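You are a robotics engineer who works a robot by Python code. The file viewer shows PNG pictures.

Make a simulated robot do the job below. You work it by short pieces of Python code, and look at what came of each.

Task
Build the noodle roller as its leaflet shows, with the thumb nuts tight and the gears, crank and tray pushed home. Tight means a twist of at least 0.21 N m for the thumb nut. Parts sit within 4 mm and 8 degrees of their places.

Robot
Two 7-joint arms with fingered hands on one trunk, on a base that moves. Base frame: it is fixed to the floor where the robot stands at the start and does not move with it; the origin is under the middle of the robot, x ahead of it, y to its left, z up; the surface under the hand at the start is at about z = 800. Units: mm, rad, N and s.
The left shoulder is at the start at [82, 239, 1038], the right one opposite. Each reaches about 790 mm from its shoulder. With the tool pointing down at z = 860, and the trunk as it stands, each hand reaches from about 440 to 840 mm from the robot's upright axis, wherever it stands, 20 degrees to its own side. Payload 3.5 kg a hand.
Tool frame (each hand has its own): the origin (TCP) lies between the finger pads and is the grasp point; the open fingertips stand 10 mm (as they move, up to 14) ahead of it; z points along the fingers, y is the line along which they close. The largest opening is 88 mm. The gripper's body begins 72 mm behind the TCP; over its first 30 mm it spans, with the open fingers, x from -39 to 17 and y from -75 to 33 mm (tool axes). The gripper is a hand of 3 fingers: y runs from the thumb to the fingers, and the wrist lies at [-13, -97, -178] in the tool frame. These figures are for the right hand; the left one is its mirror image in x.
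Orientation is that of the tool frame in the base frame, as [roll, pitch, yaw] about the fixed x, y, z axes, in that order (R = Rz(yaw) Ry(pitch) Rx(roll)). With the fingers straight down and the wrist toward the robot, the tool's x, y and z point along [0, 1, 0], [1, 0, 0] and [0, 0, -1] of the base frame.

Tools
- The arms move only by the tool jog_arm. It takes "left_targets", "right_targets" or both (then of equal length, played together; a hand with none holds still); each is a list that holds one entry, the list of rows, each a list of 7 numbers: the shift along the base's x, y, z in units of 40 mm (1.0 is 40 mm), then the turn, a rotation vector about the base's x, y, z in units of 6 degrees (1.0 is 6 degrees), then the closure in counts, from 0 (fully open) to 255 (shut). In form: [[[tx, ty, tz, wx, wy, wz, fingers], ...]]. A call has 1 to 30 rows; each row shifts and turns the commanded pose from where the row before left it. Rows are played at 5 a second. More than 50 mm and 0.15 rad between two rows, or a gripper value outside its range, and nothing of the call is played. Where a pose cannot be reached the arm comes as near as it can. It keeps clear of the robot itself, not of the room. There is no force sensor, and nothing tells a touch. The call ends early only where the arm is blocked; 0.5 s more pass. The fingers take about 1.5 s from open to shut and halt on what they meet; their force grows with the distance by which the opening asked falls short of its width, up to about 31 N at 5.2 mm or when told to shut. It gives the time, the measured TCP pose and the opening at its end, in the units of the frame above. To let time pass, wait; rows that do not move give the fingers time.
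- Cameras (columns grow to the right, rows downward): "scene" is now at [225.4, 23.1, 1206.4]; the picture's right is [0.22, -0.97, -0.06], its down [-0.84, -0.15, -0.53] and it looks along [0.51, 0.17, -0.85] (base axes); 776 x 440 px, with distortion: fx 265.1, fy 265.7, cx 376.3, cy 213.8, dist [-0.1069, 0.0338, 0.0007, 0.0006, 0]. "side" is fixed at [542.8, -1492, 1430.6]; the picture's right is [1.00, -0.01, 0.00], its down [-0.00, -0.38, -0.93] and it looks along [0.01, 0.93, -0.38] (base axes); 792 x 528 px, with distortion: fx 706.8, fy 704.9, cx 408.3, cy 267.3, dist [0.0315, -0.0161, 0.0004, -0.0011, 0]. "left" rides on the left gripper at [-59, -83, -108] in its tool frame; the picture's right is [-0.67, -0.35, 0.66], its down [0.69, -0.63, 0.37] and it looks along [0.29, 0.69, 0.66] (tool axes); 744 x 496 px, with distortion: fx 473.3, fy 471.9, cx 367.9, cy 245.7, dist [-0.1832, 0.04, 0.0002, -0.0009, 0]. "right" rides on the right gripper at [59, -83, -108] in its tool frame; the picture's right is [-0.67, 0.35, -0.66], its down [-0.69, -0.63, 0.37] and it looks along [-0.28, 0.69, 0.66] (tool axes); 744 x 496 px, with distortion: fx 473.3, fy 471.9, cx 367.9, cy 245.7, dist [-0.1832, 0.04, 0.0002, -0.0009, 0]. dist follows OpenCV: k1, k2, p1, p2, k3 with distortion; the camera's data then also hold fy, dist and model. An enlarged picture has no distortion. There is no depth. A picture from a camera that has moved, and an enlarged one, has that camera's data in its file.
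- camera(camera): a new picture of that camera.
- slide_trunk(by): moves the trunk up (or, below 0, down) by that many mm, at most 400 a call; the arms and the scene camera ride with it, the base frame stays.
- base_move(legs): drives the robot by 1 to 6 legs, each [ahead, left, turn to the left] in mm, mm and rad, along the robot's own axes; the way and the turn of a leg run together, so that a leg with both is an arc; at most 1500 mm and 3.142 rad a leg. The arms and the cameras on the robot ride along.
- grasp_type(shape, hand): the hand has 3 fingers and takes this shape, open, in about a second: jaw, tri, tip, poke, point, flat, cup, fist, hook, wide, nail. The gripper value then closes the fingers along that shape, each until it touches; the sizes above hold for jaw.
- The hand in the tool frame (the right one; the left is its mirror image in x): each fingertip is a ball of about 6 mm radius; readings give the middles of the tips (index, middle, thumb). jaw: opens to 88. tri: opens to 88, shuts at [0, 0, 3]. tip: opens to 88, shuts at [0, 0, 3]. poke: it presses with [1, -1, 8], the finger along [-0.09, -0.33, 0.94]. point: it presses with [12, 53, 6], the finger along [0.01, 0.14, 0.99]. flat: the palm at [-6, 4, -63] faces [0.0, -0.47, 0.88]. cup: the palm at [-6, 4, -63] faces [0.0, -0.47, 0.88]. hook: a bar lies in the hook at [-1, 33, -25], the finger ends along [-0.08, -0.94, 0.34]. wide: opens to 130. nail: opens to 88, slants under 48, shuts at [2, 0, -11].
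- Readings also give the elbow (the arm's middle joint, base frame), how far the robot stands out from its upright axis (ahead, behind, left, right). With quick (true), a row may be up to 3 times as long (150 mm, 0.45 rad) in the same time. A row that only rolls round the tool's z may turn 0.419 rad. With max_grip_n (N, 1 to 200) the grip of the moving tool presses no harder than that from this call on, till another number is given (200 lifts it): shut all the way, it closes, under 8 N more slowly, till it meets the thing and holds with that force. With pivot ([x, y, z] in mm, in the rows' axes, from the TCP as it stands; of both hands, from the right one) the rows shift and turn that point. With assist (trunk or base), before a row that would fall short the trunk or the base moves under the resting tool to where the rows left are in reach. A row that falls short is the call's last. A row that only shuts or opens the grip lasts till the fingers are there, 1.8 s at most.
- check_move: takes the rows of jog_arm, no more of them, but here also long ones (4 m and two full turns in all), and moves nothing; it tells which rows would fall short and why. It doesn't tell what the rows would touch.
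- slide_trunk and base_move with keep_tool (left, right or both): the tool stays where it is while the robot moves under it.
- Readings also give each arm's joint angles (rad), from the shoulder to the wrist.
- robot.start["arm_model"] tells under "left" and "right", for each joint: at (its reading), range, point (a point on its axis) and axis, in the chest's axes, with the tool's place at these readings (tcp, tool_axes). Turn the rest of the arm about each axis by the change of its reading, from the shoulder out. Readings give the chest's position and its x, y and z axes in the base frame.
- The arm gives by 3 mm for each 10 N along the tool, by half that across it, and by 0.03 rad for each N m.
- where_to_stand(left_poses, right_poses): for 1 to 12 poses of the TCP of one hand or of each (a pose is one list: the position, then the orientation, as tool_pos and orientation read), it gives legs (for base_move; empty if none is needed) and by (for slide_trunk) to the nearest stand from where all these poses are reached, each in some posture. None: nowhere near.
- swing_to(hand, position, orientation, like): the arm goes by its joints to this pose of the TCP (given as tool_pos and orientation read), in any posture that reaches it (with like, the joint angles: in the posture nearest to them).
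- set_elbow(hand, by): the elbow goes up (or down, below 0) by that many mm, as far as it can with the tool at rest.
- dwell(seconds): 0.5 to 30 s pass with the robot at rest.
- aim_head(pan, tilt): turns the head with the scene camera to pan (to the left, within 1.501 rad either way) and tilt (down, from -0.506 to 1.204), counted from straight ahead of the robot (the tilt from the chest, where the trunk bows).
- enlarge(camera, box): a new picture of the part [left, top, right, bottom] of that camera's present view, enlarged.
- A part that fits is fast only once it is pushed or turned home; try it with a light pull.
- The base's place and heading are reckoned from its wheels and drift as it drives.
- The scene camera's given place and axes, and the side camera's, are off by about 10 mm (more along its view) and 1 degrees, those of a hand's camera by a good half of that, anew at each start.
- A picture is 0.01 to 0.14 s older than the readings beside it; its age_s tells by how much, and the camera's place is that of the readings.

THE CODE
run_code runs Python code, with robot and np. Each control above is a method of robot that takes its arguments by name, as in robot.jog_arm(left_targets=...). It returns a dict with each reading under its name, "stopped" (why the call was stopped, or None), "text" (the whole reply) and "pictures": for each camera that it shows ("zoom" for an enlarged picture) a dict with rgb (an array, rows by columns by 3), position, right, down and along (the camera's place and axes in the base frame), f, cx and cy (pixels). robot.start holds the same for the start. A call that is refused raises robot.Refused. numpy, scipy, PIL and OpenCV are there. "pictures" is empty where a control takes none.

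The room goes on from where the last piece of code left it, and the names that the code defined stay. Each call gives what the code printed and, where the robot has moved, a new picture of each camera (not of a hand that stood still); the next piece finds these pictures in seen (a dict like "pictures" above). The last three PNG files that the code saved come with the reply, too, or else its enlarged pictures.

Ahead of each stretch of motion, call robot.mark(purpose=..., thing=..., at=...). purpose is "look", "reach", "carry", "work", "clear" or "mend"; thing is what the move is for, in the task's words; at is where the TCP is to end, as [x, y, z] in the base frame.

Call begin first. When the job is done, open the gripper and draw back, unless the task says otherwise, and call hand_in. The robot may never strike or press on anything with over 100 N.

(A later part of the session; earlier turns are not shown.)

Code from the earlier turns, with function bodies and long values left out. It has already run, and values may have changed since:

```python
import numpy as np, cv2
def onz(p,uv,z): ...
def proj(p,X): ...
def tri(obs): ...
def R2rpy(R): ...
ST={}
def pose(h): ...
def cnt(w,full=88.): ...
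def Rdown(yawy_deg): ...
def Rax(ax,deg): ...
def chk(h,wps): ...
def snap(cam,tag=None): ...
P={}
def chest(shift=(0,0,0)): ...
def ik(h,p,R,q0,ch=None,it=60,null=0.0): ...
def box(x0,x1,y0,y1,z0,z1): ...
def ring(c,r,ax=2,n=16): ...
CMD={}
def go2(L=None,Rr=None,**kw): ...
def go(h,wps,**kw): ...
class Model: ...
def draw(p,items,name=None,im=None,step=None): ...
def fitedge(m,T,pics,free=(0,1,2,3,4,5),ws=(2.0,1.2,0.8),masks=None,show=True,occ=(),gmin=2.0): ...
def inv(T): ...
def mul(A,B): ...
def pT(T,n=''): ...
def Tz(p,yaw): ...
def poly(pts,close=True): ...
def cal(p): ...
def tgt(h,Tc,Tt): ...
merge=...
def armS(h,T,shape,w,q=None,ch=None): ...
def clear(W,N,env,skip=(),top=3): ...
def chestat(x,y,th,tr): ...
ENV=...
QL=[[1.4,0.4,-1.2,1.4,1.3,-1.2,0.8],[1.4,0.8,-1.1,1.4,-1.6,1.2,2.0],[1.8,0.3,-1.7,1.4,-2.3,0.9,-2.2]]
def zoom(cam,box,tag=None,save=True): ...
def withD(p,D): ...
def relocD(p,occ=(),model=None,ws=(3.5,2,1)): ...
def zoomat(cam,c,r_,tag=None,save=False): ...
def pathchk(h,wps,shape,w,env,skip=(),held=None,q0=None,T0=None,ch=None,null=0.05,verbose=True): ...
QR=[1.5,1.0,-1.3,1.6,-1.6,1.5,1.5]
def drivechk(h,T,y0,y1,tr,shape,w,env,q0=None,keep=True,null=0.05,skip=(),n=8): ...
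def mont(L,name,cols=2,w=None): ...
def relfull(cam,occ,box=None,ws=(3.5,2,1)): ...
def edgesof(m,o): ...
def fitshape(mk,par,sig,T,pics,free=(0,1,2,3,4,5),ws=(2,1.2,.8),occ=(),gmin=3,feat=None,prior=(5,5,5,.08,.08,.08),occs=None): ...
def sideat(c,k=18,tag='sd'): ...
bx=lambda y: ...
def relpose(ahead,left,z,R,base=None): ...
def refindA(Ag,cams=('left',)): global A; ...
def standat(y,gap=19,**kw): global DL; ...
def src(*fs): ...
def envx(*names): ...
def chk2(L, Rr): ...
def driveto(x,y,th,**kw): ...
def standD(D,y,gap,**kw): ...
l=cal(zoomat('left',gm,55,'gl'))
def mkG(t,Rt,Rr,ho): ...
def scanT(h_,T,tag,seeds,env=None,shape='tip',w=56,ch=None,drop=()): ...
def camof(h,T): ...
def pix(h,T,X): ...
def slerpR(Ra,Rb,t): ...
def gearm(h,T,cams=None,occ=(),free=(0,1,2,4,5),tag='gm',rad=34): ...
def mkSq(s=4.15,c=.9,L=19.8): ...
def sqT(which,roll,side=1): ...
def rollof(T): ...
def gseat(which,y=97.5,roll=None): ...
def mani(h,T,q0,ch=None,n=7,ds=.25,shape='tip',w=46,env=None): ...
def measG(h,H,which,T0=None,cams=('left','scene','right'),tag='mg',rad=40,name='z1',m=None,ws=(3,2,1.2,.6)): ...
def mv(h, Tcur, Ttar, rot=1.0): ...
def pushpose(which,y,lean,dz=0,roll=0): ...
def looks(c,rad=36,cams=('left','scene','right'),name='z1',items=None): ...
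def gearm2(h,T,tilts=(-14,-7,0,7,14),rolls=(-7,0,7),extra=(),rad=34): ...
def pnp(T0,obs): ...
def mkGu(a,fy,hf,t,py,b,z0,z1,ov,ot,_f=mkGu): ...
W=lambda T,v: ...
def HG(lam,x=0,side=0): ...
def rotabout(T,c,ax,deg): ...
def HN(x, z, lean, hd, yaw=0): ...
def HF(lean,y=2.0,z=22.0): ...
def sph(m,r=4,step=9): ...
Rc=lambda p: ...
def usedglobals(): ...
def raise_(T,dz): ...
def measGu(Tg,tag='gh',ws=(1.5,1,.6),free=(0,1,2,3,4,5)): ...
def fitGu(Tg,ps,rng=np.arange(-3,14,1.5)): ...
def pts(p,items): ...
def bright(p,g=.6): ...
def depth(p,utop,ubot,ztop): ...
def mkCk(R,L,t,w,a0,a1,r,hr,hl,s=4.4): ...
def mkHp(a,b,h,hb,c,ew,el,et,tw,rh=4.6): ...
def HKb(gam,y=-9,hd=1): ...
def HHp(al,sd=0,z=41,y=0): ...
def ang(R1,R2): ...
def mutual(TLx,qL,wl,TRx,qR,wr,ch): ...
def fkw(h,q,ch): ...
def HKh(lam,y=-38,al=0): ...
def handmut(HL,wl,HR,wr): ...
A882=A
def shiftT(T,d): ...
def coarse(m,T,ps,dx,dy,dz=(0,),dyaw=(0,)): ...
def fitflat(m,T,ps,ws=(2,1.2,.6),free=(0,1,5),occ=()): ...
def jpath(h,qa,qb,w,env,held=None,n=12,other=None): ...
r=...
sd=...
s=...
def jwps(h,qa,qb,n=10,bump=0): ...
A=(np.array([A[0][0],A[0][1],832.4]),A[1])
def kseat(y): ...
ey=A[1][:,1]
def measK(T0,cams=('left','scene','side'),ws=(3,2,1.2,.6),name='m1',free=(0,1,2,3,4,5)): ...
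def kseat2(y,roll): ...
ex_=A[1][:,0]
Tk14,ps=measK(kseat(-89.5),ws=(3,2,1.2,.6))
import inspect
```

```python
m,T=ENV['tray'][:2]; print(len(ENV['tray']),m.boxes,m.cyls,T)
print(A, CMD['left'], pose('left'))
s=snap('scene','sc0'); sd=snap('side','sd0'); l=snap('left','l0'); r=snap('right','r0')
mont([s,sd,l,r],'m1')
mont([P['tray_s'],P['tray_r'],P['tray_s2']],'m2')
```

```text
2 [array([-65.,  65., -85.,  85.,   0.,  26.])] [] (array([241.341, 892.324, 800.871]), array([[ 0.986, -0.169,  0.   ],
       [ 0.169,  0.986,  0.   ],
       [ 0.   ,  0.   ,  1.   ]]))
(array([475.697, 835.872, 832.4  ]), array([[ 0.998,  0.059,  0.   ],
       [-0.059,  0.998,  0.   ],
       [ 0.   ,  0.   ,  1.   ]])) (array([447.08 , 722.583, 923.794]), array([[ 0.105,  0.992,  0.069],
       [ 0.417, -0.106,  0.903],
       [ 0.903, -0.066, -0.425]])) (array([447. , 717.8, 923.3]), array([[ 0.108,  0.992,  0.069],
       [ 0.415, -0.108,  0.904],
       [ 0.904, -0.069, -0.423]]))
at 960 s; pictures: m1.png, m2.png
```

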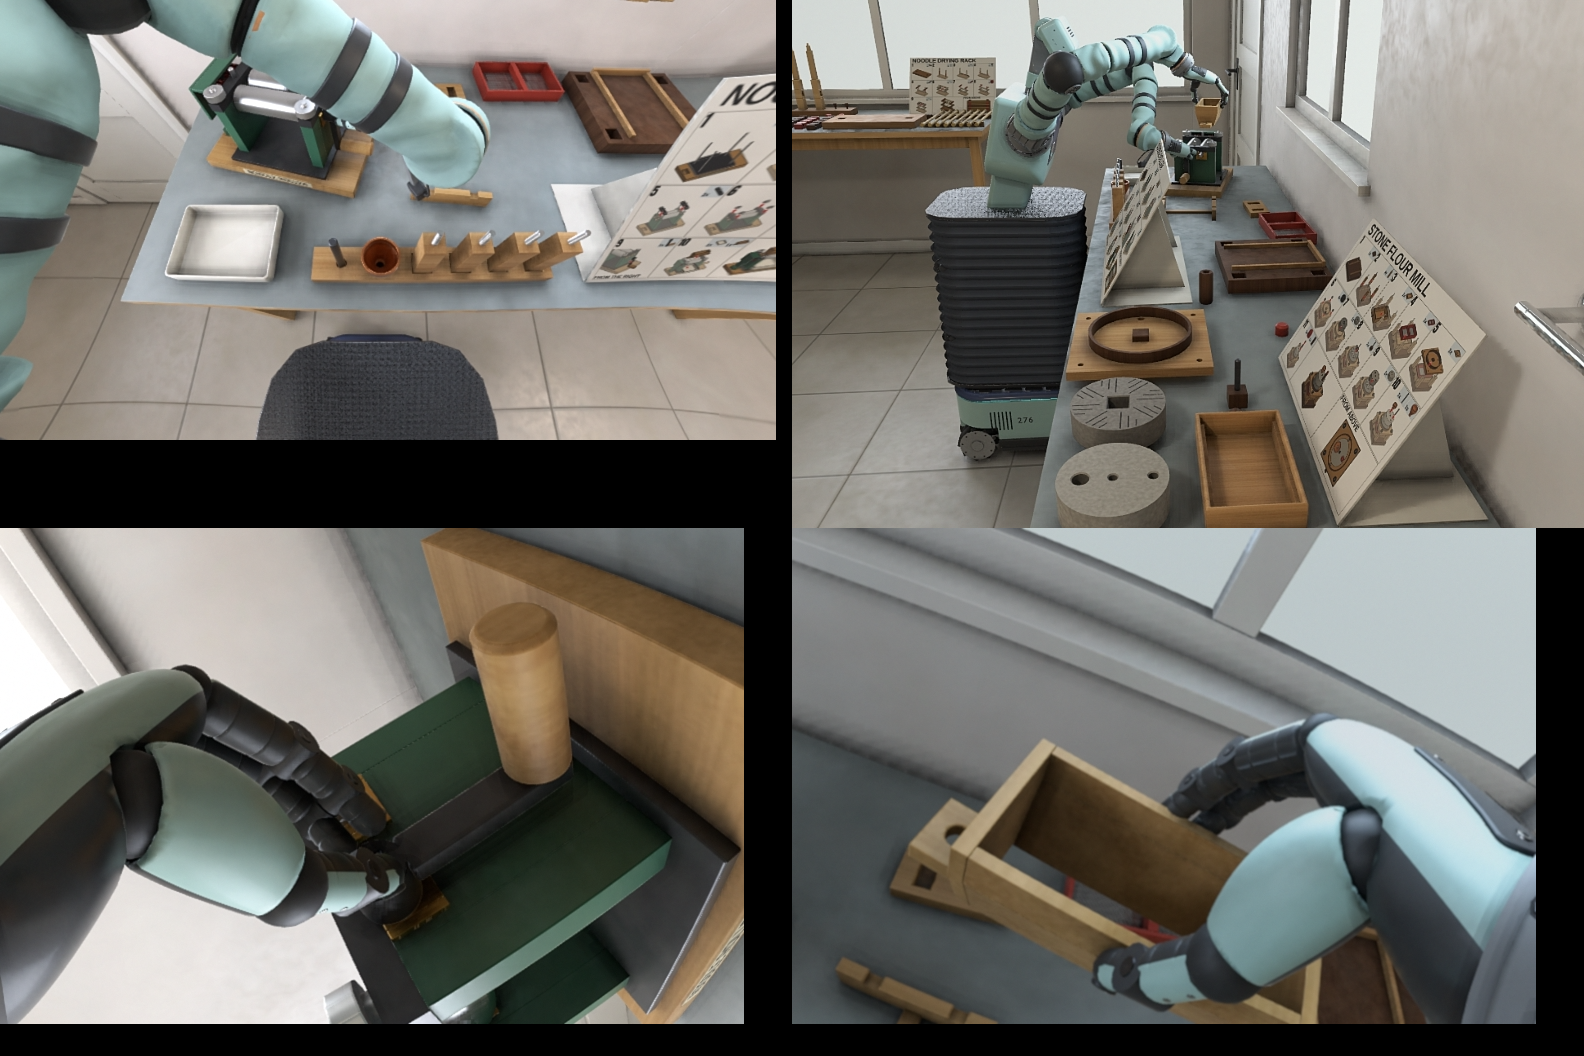

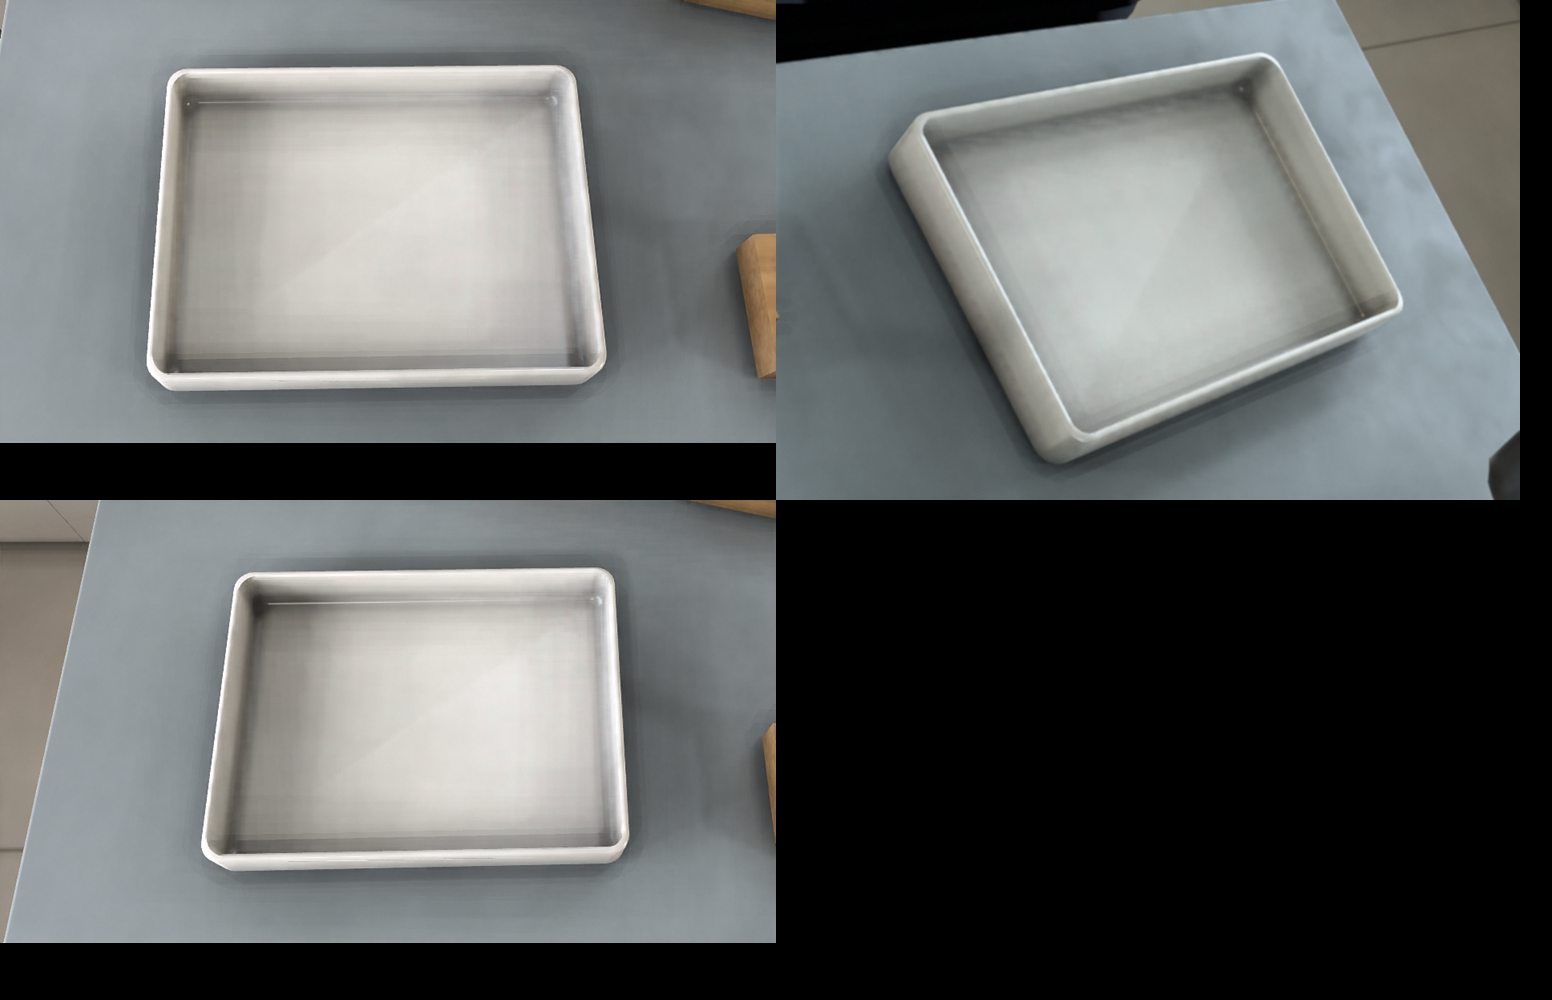

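```python
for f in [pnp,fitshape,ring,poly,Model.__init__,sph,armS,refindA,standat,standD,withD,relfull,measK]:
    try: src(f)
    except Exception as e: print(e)
Tt0=ENV['tray'][1]
z=zoomat('scene',Tt0[0]+[0,0,10],95,'tray_s3'); mont([z],'m1',cols=1)
print(A882)
for k in ['tray_s','tray_r','tray_s2','tray_s3']:
    p=P[k]; print(k,p['position'],p['f'],p.get('fixed'))
```

```text
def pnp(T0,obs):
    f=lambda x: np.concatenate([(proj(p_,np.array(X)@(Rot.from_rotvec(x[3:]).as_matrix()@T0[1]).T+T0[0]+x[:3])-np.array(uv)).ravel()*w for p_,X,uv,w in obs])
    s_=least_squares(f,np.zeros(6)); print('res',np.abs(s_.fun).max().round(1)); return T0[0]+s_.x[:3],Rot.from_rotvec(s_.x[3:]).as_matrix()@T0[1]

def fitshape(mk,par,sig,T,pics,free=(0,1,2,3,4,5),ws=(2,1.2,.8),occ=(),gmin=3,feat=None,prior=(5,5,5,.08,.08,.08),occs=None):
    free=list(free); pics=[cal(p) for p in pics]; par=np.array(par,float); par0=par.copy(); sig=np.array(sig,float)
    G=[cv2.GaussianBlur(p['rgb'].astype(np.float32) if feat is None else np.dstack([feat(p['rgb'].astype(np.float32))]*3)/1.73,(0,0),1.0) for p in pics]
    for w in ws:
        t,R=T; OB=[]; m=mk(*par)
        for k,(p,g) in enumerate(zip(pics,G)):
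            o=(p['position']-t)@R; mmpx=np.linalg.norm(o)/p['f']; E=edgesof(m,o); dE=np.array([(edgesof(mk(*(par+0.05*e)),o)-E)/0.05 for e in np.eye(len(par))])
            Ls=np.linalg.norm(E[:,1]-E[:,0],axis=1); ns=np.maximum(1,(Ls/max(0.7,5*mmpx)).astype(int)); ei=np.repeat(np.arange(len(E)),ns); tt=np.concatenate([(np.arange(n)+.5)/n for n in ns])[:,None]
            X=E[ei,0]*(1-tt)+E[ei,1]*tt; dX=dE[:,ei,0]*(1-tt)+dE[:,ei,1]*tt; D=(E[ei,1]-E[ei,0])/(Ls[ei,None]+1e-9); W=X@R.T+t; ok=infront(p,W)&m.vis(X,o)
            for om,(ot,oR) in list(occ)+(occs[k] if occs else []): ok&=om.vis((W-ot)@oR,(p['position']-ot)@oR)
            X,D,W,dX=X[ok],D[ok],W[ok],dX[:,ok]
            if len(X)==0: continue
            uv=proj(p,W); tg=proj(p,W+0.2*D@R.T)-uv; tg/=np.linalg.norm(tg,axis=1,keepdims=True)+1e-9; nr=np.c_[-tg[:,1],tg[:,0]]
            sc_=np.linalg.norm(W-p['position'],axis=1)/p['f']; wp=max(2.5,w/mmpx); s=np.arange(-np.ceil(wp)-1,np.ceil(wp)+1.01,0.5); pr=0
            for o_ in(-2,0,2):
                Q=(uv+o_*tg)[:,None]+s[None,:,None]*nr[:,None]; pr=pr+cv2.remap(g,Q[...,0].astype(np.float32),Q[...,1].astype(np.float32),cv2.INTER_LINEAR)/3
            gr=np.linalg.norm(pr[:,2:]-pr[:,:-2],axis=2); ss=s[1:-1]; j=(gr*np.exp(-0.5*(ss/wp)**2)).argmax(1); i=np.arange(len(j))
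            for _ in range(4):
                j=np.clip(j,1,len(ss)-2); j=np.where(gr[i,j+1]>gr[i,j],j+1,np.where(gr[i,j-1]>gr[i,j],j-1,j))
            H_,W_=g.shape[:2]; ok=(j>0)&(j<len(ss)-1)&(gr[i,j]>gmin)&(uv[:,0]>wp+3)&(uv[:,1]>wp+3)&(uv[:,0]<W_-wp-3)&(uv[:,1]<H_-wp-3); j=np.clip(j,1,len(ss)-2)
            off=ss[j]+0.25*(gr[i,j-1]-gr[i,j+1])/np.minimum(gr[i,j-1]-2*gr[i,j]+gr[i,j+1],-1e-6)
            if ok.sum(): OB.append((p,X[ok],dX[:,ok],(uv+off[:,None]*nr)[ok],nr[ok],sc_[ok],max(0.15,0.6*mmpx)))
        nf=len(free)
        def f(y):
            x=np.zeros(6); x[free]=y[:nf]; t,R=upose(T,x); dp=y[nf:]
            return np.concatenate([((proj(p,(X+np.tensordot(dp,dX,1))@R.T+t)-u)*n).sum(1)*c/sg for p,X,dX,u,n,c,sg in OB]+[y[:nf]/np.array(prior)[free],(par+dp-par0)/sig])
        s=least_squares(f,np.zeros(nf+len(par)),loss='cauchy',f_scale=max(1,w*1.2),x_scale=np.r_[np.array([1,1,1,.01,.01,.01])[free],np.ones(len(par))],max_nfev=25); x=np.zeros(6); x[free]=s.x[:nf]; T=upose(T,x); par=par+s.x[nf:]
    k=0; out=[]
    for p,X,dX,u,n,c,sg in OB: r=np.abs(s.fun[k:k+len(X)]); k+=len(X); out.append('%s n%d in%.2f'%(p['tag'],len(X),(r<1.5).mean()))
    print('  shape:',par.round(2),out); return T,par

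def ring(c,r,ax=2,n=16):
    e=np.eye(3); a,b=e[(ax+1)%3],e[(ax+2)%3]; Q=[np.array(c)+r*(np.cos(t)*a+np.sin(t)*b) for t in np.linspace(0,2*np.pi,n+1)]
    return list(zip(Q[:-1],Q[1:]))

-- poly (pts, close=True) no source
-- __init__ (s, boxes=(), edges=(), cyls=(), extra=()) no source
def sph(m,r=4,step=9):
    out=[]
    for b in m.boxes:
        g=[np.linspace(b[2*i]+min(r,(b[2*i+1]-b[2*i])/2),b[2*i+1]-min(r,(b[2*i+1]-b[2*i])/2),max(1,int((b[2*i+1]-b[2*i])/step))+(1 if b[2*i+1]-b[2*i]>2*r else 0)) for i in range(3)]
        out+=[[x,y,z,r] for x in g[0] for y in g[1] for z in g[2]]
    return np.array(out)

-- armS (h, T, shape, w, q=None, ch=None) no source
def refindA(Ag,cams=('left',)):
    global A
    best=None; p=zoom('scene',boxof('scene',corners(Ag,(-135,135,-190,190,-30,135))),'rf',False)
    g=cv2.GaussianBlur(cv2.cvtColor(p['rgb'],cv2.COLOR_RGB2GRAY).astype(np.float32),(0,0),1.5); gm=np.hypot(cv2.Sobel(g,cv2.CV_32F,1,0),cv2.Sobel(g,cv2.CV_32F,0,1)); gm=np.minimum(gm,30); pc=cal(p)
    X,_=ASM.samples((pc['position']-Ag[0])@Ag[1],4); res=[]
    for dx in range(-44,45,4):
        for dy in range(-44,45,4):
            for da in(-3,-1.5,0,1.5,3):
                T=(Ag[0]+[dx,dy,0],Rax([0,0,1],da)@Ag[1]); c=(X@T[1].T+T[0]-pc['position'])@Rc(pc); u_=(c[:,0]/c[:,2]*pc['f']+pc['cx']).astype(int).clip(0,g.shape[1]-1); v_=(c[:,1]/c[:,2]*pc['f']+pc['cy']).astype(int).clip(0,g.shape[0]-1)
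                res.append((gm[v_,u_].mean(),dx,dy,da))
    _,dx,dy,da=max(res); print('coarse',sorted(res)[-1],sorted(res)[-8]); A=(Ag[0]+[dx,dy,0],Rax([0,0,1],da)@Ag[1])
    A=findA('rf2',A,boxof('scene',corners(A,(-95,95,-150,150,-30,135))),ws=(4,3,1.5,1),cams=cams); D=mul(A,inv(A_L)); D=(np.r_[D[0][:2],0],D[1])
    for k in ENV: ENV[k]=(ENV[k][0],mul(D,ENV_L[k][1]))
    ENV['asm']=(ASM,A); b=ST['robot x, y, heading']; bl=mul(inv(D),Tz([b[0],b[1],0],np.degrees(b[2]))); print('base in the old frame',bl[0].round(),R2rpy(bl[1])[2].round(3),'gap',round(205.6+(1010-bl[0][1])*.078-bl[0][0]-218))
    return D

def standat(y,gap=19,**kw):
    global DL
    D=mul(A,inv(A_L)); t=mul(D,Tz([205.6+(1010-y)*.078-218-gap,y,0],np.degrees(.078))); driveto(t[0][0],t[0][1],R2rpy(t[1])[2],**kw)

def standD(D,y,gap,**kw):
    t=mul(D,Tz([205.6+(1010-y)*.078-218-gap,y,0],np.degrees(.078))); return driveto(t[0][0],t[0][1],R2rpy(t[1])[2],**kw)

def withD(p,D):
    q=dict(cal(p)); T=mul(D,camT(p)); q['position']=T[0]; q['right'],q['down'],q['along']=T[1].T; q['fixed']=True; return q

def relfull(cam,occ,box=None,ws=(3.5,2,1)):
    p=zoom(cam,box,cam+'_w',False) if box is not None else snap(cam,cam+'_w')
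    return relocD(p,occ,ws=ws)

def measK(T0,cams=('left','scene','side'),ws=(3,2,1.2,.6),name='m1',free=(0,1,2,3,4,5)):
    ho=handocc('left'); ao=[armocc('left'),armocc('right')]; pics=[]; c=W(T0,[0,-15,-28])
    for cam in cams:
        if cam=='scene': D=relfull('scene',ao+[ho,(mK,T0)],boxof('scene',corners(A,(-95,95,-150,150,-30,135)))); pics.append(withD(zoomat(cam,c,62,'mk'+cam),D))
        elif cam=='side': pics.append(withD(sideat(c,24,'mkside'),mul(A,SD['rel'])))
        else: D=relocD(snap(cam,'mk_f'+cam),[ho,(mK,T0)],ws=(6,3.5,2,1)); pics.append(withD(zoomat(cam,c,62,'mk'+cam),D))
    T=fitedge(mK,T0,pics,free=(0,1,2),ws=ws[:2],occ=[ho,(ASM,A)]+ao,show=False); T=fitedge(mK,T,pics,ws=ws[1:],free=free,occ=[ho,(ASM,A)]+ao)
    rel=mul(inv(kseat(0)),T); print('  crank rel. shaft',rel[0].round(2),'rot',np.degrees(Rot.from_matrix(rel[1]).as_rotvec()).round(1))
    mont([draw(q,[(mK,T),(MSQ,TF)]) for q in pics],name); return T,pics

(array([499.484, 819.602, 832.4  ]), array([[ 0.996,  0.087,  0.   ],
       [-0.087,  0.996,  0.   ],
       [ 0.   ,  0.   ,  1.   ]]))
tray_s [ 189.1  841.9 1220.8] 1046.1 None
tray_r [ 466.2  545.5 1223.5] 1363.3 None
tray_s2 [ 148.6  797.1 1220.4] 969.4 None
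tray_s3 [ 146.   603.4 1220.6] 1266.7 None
at 960 s; pictures: m1.png
```

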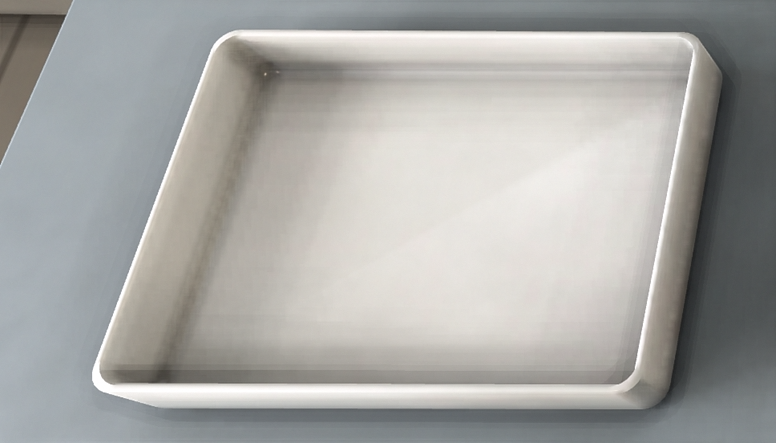

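```python
m=Model([np.array([-1,1,-1,1,0,1.])]); print({k:(np.shape(v)) for k,v in m.__dict__.items()})
m=Model([np.array([-1,1,-1,1,0,1.])],edges=[(np.zeros(3),np.ones(3))]); print({k:(np.shape(v)) for k,v in m.__dict__.items()})
print(np.shape(box(-1,1,-1,1,0,1)))
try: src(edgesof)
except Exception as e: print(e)
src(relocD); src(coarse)
p=cal(P['tray_s3'])
for uv in [(400,408),(200,407),(620,409),(722,80),(670,390)]: print('bottom',onz(p,uv,800.9).round(1))
for H in (24,26,28,30):
    print(H,[onz(p,uv,800.9+H)[:2].round(1) for uv in [(260,30),(660,32),(208,55),(97,360),(692,55),(643,365),(130,383),(600,384)]])
```

```text
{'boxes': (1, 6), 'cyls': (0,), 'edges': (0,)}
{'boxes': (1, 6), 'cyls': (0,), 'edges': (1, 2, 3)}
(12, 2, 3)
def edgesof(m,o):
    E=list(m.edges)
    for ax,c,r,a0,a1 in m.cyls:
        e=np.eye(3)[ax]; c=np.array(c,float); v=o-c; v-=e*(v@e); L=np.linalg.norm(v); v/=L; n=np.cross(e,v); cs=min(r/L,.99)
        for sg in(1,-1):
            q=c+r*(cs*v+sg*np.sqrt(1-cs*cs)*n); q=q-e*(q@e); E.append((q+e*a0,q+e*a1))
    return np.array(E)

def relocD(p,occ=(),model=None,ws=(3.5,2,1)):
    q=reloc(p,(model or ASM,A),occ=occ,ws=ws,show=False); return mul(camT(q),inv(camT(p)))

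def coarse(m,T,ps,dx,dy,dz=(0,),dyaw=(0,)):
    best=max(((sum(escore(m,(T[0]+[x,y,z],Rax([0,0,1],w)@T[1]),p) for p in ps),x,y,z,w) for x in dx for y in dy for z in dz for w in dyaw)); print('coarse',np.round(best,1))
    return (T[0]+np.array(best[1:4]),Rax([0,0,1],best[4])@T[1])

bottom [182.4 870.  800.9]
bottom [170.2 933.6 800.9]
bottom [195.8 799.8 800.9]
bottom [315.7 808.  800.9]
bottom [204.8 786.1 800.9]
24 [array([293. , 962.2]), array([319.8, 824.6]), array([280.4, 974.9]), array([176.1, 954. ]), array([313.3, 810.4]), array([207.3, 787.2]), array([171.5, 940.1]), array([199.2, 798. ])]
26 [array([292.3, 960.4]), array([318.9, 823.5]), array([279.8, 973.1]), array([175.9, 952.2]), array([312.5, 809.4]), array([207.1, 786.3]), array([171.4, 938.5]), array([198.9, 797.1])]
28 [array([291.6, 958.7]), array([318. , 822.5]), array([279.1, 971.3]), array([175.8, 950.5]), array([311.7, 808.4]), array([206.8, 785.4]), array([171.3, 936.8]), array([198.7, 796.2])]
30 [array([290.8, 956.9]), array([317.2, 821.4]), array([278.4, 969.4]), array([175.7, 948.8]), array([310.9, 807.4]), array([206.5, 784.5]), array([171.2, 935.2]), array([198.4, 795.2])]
at 960 s; pictures: none, as the robot has not moved
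```

```python
def rr(a,b,r,z,n=4):
    Q=[]
    for k,(sx,sy) in enumerate([(1,1),(-1,1),(-1,-1),(1,-1)]):
        for t in np.linspace(k*np.pi/2,(k+1)*np.pi/2,n): Q.append([sx*(a-r)+r*np.cos(t),sy*(b-r)+r*np.sin(t),z])
    Q=np.array(Q); return [(Q[i],Q[(i+1)%len(Q)]) for i in range(len(Q))]
# tray frame: x along the long side
def mkTr(a,b,H,t=3.,r=8.):
    bx_=[np.array([-a+.6,-a+t-.3,-b+r,b-r,.3,H-.5]),np.array([a-t+.3,a-.6,-b+r,b-r,.3,H-.5]),np.array([-a+r,a-r,-b+.6,-b+t-.3,.3,H-.5]),np.array([-a+r,a-r,b-t+.3,b-.6,.3,H-.5]),np.array([-a+t,a-t,-b+t,b-t,.3,2.])]
    return Model(bx_,edges=rr(a,b,r,H-.3)+rr(a,b,r,0.3)+rr(a-t,b-t,r-t,H-.3))
# pairs of pictures
def rimfit(p,uvs,H):
    return [onz(cal(p),uv,800.9+H) for uv in uvs]
Ttr=Tz([245,878,800.9],101.)
mT=mkTr(82,59,28)
Ttr=coarse(mT,Ttr,[cal(P['tray_s3'])],range(-6,7,2),range(-6,7,2),dyaw=(-1,0,1))
Ttr,par=fitshape(mkTr,[82,59,28],[5,5,4],Ttr,[P['tray_s3']],free=(0,1,5),ws=(3,2,1.2,.8))
print(pT(Ttr)); mT=mkTr(*par); mont([draw(P['tray_s3'],[(mT,Ttr)])],'m1',cols=1)
Dd=mul(A882,inv(A)); Dd=(np.r_[Dd[0][:2],0],Dd[1]); ims=[]
for k in ['tray_s','tray_r','tray_s2']:
    T=mul(Dd,Ttr); T=coarse(mT,T,[cal(P[k])],range(-40,41,4),range(-40,41,4),dyaw=(-3,0,3)) if k!='tray_s2' or 1 else T
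    T,pp=fitshape(mkTr,par,[5,5,4],T,[P[k]],free=(0,1,5),ws=(4,3,2,1.2,.8)); print(pT(T)); ims.append(draw(P[k],[(mkTr(*pp),T)]))
mont(ims,'m2')
```

```text
coarse [39.2  2.   2.   0.   0. ]
  shape: [81.99 58.63 32.35] ['tray_s3 n607 in0.75']
 [245.7 877.8 800.9] rpy deg [  0.   0. 101.]
None
coarse [ 43.1  40.  -12.    0.   -3. ]
  shape: [83.89 59.41 23.23] ['tray_s n555 in0.71']
 [312.8 855.3 800.9] rpy deg [ 0.   0.  95.7]
None
coarse [ 23.6  40.  -20.    0.    0. ]
  shape: [84.82 60.04 27.47] ['tray_r n524 in0.50']
 [313.5 854.3 800.9] rpy deg [ 0.   0.  96.2]
None
coarse [43.9  0.   4.   0.   0. ]
  shape: [84.4  58.79 28.95] ['tray_s2 n466 in0.73']
 [271.8 870.2 800.9] rpy deg [ 0.   0.  99.5]
None
at 960 s; pictures: m1.png, m2.png
```

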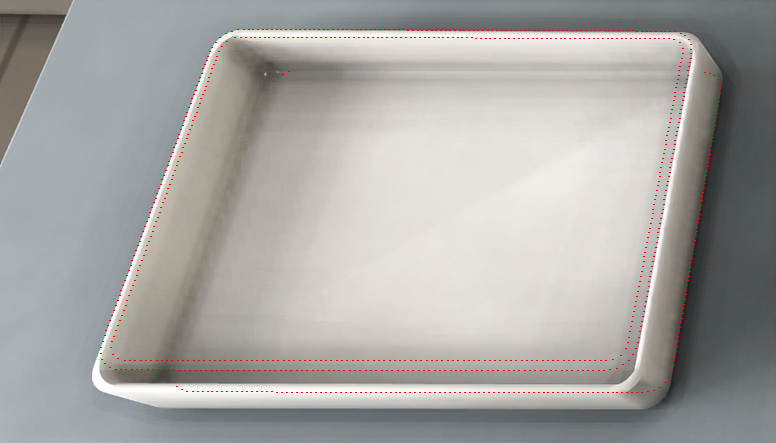

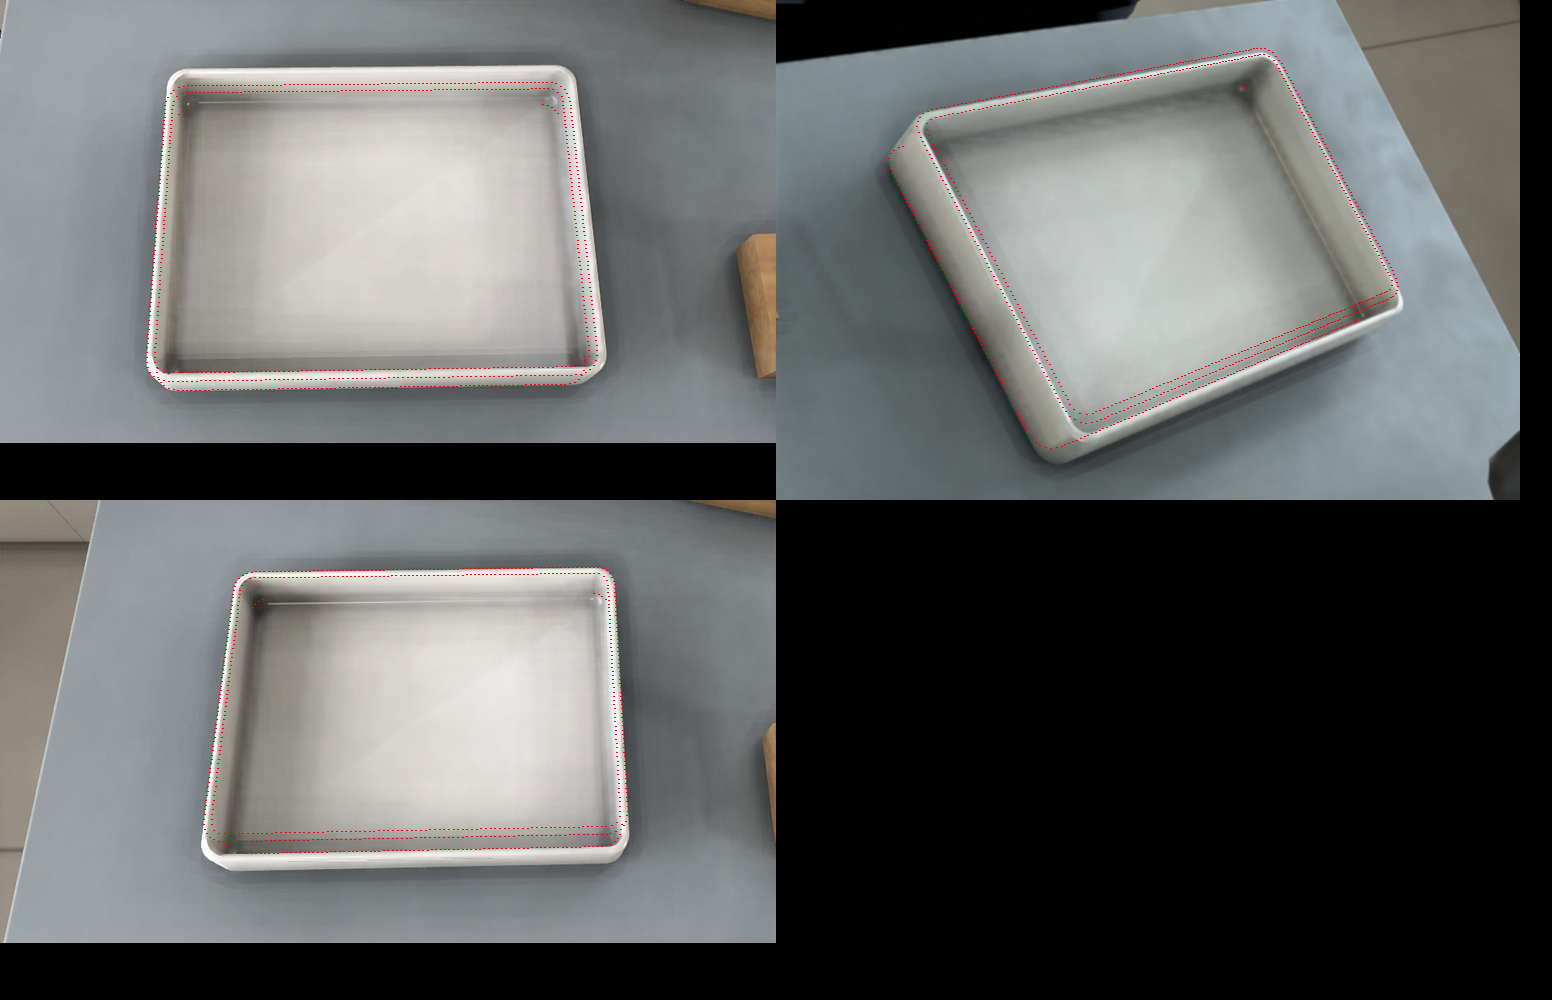

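```python
mT=mkTr(85,62.5,29,t=2.5); ims=[]; Ts={}
for k,T in [('tray_s3',Tz([243,877.5,800.9],101.)),('tray_s',Tz([314.8,855.3,800.9],95.7)),('tray_r',Tz([317,855,800.9],96.2)),('tray_s2',Tz([269,870,800.9],99.5))]:
    T=coarse(mT,T,[cal(P[k])],np.arange(-5,5.1,1),np.arange(-4,4.1,1),dyaw=(-.7,0,.7))
    T,pp=fitshape(mkTr,[85,62.5,29,2.5],[3,3,3,1],T,[P[k]],free=(0,1,5),ws=(2,1.5,1.2,.8)); pT(T); ims.append(draw(P[k],[(mkTr(*pp),T)])); Ts[k]=(T,pp)
mont(ims,'m2')
```

```text
coarse [41.8  1.   0.   0.  -0.7]
  shape: [85.71 63.06 24.88  2.66] ['tray_s3 n565 in0.90']
 [244.6 880.1 800.9] rpy deg [  0.   0. 101.]
coarse [46.3  1.  -1.   0.   0.7]
  shape: [84.72 61.35 27.26  0.  ] ['tray_s n516 in0.98']
 [317.2 854.1 800.9] rpy deg [ 0.   0.  95.7]
coarse [47.5  1.  -2.   0.  -0.7]
  shape: [84.43 62.5  27.26  2.21] ['tray_r n677 in0.89']
 [316.9 854.2 800.9] rpy deg [ 0.   0.  95.8]
coarse [47.9 -1.  -1.   0.   0. ]
  shape: [84.69 61.32 27.58  0.  ] ['tray_s2 n476 in0.98']
 [269.9 870.  800.9] rpy deg [ 0.   0.  99.5]
at 960 s; pictures: m2.png
```

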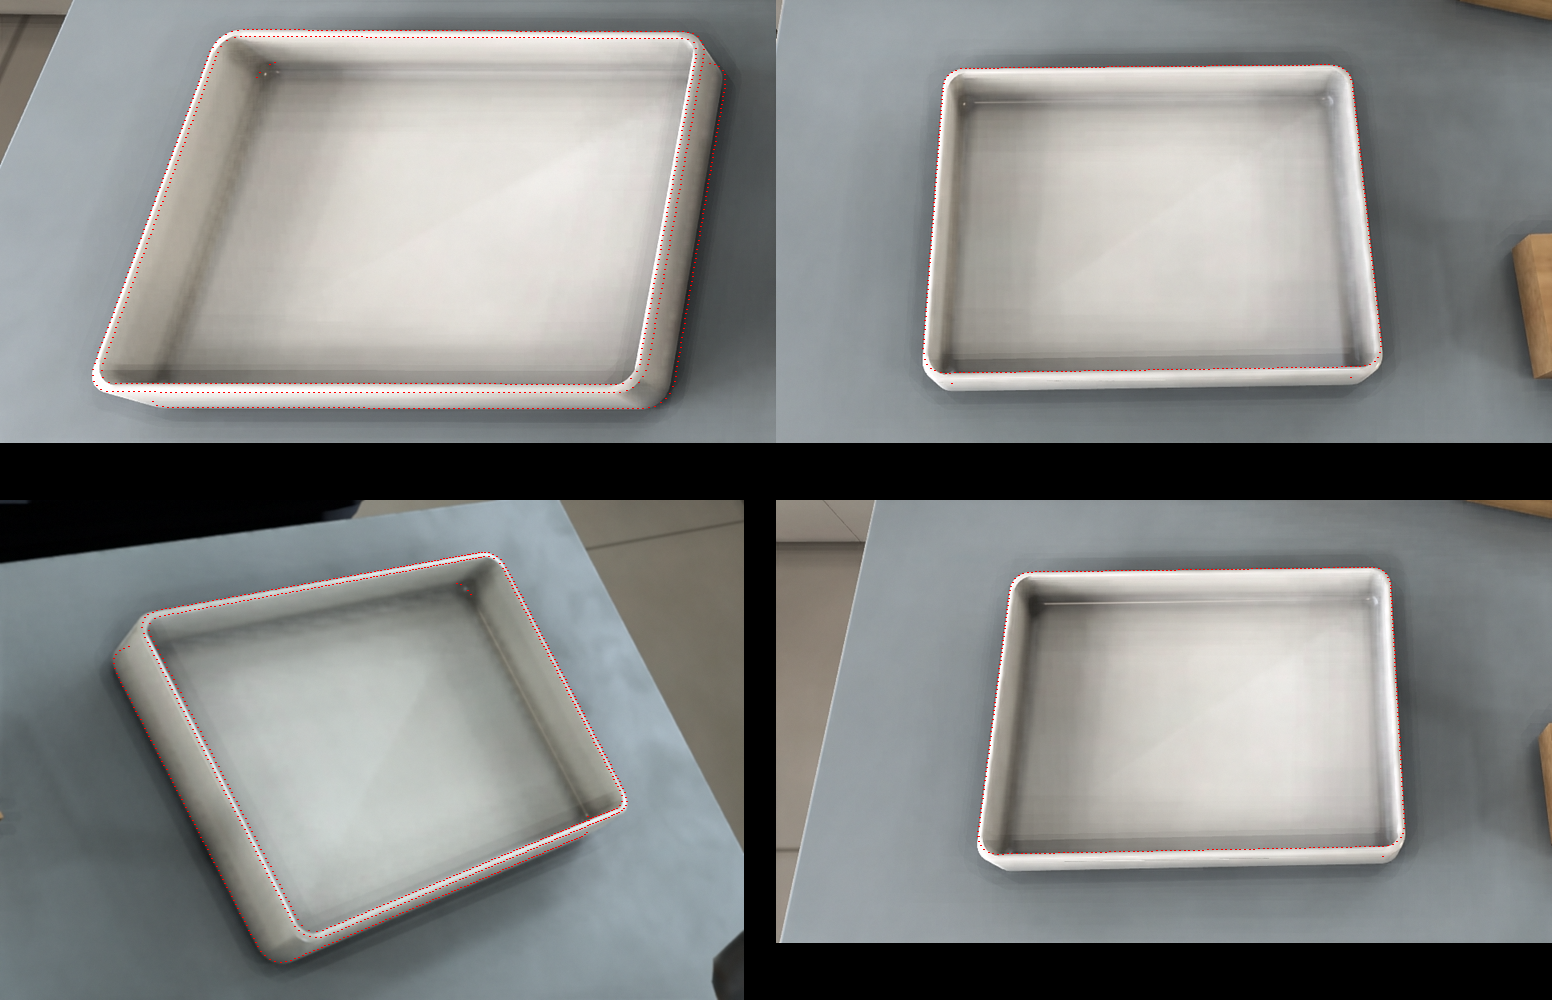

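```python
print([k for k in P if any(s in k.lower() for s in ('lf','leaf','pan','st1','step','p10','l10'))])
import os
print([f for f in os.listdir('.') if f.endswith('.png')][:120])
print(list(P.keys())[:70])
```

```text
['c4_lf', 'lf1', 'lf2', 'lf3', 'lf4', 'ck_lf', 'sq_lf', 'lf9', 'lfab', 'lf10']
['r0_s.png', 'm2.png', 'm1.png.png', 'a9_s.png', 'zs2.png', 'a.png', 'r0_d.png', 'c4_l.png', 'a3_sz.png', 'b12_bl.png', 'c.png', 'sdr.png', 'a2_c.png', 'b0_lz.png', 'b12_bd.png', 'c4_s.png', 'b4_fl.png', 'a9_d.png', 'z3.png', 'z1.png', 'r0_g.png', 'b4_f.png', 'm1.png', 'a9_h.png', 'a9_b.png', 'b12_w.png', 'm2.png.png', 'sd_fr.png', 'z4.png', 'zr1.png', 'b12_rs.png', 'z5.png', 'b12_bs.png', 'zs1.png', 'c4_r.png', 'z2.png', 'b0_sz.png', 'sdn.png', 'b0_dz.png', 'b.png']
['a1_scene', 'a1_left', 'a1_right', 'a1_side', 'z1', 'z2', 'z3', 'z4', 'z5', 'a2_right', 'a3_scene', 'a3_right', 'a3_side', 's0_scene', 's0_right', 's0_left', 's0_side', 'sc1', 'sc2', 'a3_zl', 'a3_zr', 'sd_mill', 'a3_rz', 'a3_sz', 'sd_fr', 'a2_c', 'a3_hand', 'a4_right', 'a5_right', 'a6_right', 'a6_s', 'a6_d', 'a7_right', 'a8_left', 'a8_right', 'a9_left', 'a9_right', 'a9_scene', 'a9_d', 'a9_s', 'a9_b', 'a9_h', 'a9_bs', 'a9_f', 'a10_left', 'a11_b', 'a12_b', 'a13_b', 'a14_b', 'a14_r', 'a15_b', 'a15_r', 'b0_scene', 'b0_left', 'b0_right', 'b0_side', 'b0_b', 'b0_r', 'b0_sz', 'b0_lz', 'b0_dz', 'b1_r', 'b1_sz', 'b1_lz', 'b1_dz', 'b2_sz', 'b2_lz', 'b3_sz', 'b3_lz', 'b4_sz']
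at 960 s; pictures: none, as the robot has not moved
```

```python
mont([P['lf10'],P['lfab'],P['lf9'],P['lf4']],'m1')
u=zoom('scene',[570,150,776,300],'lfnow',False); mont([u],'m2',cols=1)
```

```text
at 960 s; pictures: m1.png, m2.png
```

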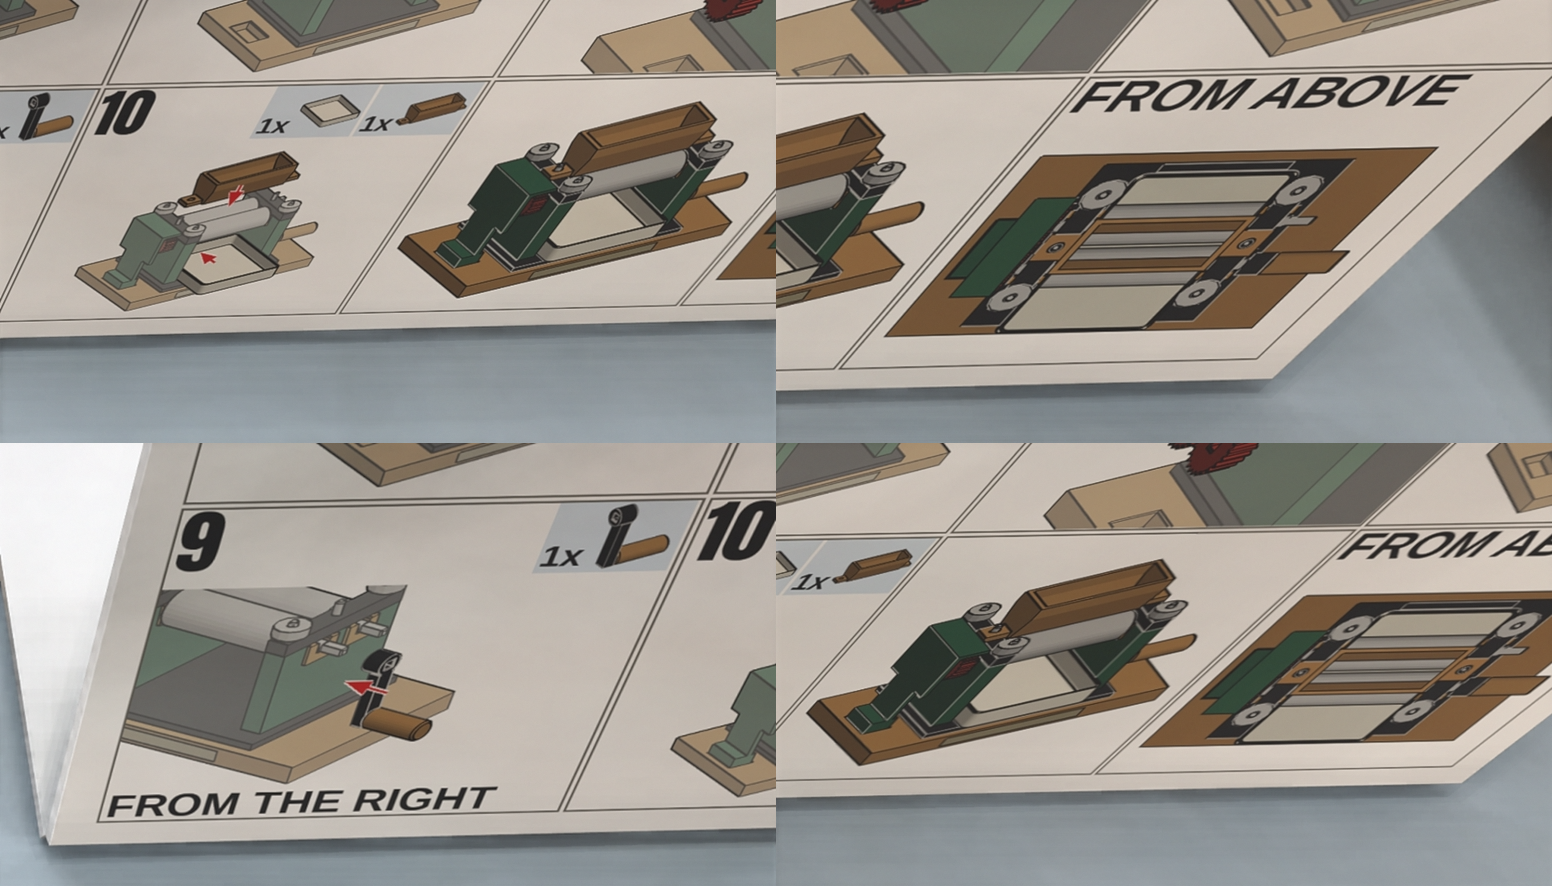

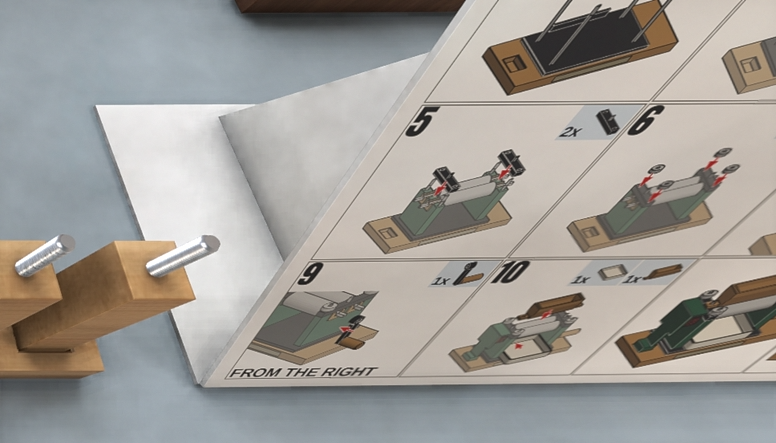

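```python
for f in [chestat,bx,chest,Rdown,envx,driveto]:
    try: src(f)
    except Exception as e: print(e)
print(QL,QR); print([ (j['range']) for j in robot.start['arm_model']['left']['joints']] if 'joints' in robot.start['arm_model']['left'] else robot.start['arm_model']['left'].keys())
mT=mkTr(84.5,62.5,28,2.3); Ttr=Tz([245.2,879.,800.9],101.)
Ttr=fitedge(mT,Ttr,[P['tray_s3']],free=(0,1,5),ws=(1.5,1,.7),show=False); pT(Ttr)
# tray frame with +x = away from the grasped (left) end
Ttr=mul(Ttr,Tz([0,0,0],180)); ENV['tray']=(mT,Ttr)
def Htray(al,be=0,dz=11,dy=0):
    R=Rax([0,1,0],-al)@np.array([[0,1,0],[1,0,0],[0,0,-1.]]).T
    R=Rax([1,0,0],be)@R
    return (np.array([-83.3,dy,dz]),R)
print(Htray(20)[1].round(2))
def trayposes(al,be):
    Hh=Htray(al,be); return [mul(Ttr,Hh),mul(mul(A,Tz([-70-84.5,0,6],0)),Hh),mul(mul(A,Tz([76-84.5,0,0],0)),Hh)]
ps=[[*map(float,T[0]),*map(float,R2rpy(T[1]))] for T in trayposes(20,0)]
r=robot.where_to_stand(left_poses=ps); print(r['text'][:600])
```

```text
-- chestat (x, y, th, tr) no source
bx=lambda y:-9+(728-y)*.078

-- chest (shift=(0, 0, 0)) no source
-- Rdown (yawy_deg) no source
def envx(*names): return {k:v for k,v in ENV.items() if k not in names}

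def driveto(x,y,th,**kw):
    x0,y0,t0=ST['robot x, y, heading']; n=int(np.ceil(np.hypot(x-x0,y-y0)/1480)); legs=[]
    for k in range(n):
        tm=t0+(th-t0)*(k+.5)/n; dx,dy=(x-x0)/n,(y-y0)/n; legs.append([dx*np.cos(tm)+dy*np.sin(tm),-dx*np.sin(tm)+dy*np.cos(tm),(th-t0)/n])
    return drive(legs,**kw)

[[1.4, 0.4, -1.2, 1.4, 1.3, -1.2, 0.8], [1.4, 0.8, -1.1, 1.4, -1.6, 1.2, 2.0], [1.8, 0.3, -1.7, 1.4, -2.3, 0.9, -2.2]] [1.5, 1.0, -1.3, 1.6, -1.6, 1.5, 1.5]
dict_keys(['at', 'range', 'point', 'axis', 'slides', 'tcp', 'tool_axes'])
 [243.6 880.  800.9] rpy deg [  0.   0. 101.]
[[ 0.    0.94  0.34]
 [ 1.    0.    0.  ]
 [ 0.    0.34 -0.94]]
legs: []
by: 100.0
at 960 s; pictures: scene, side
```

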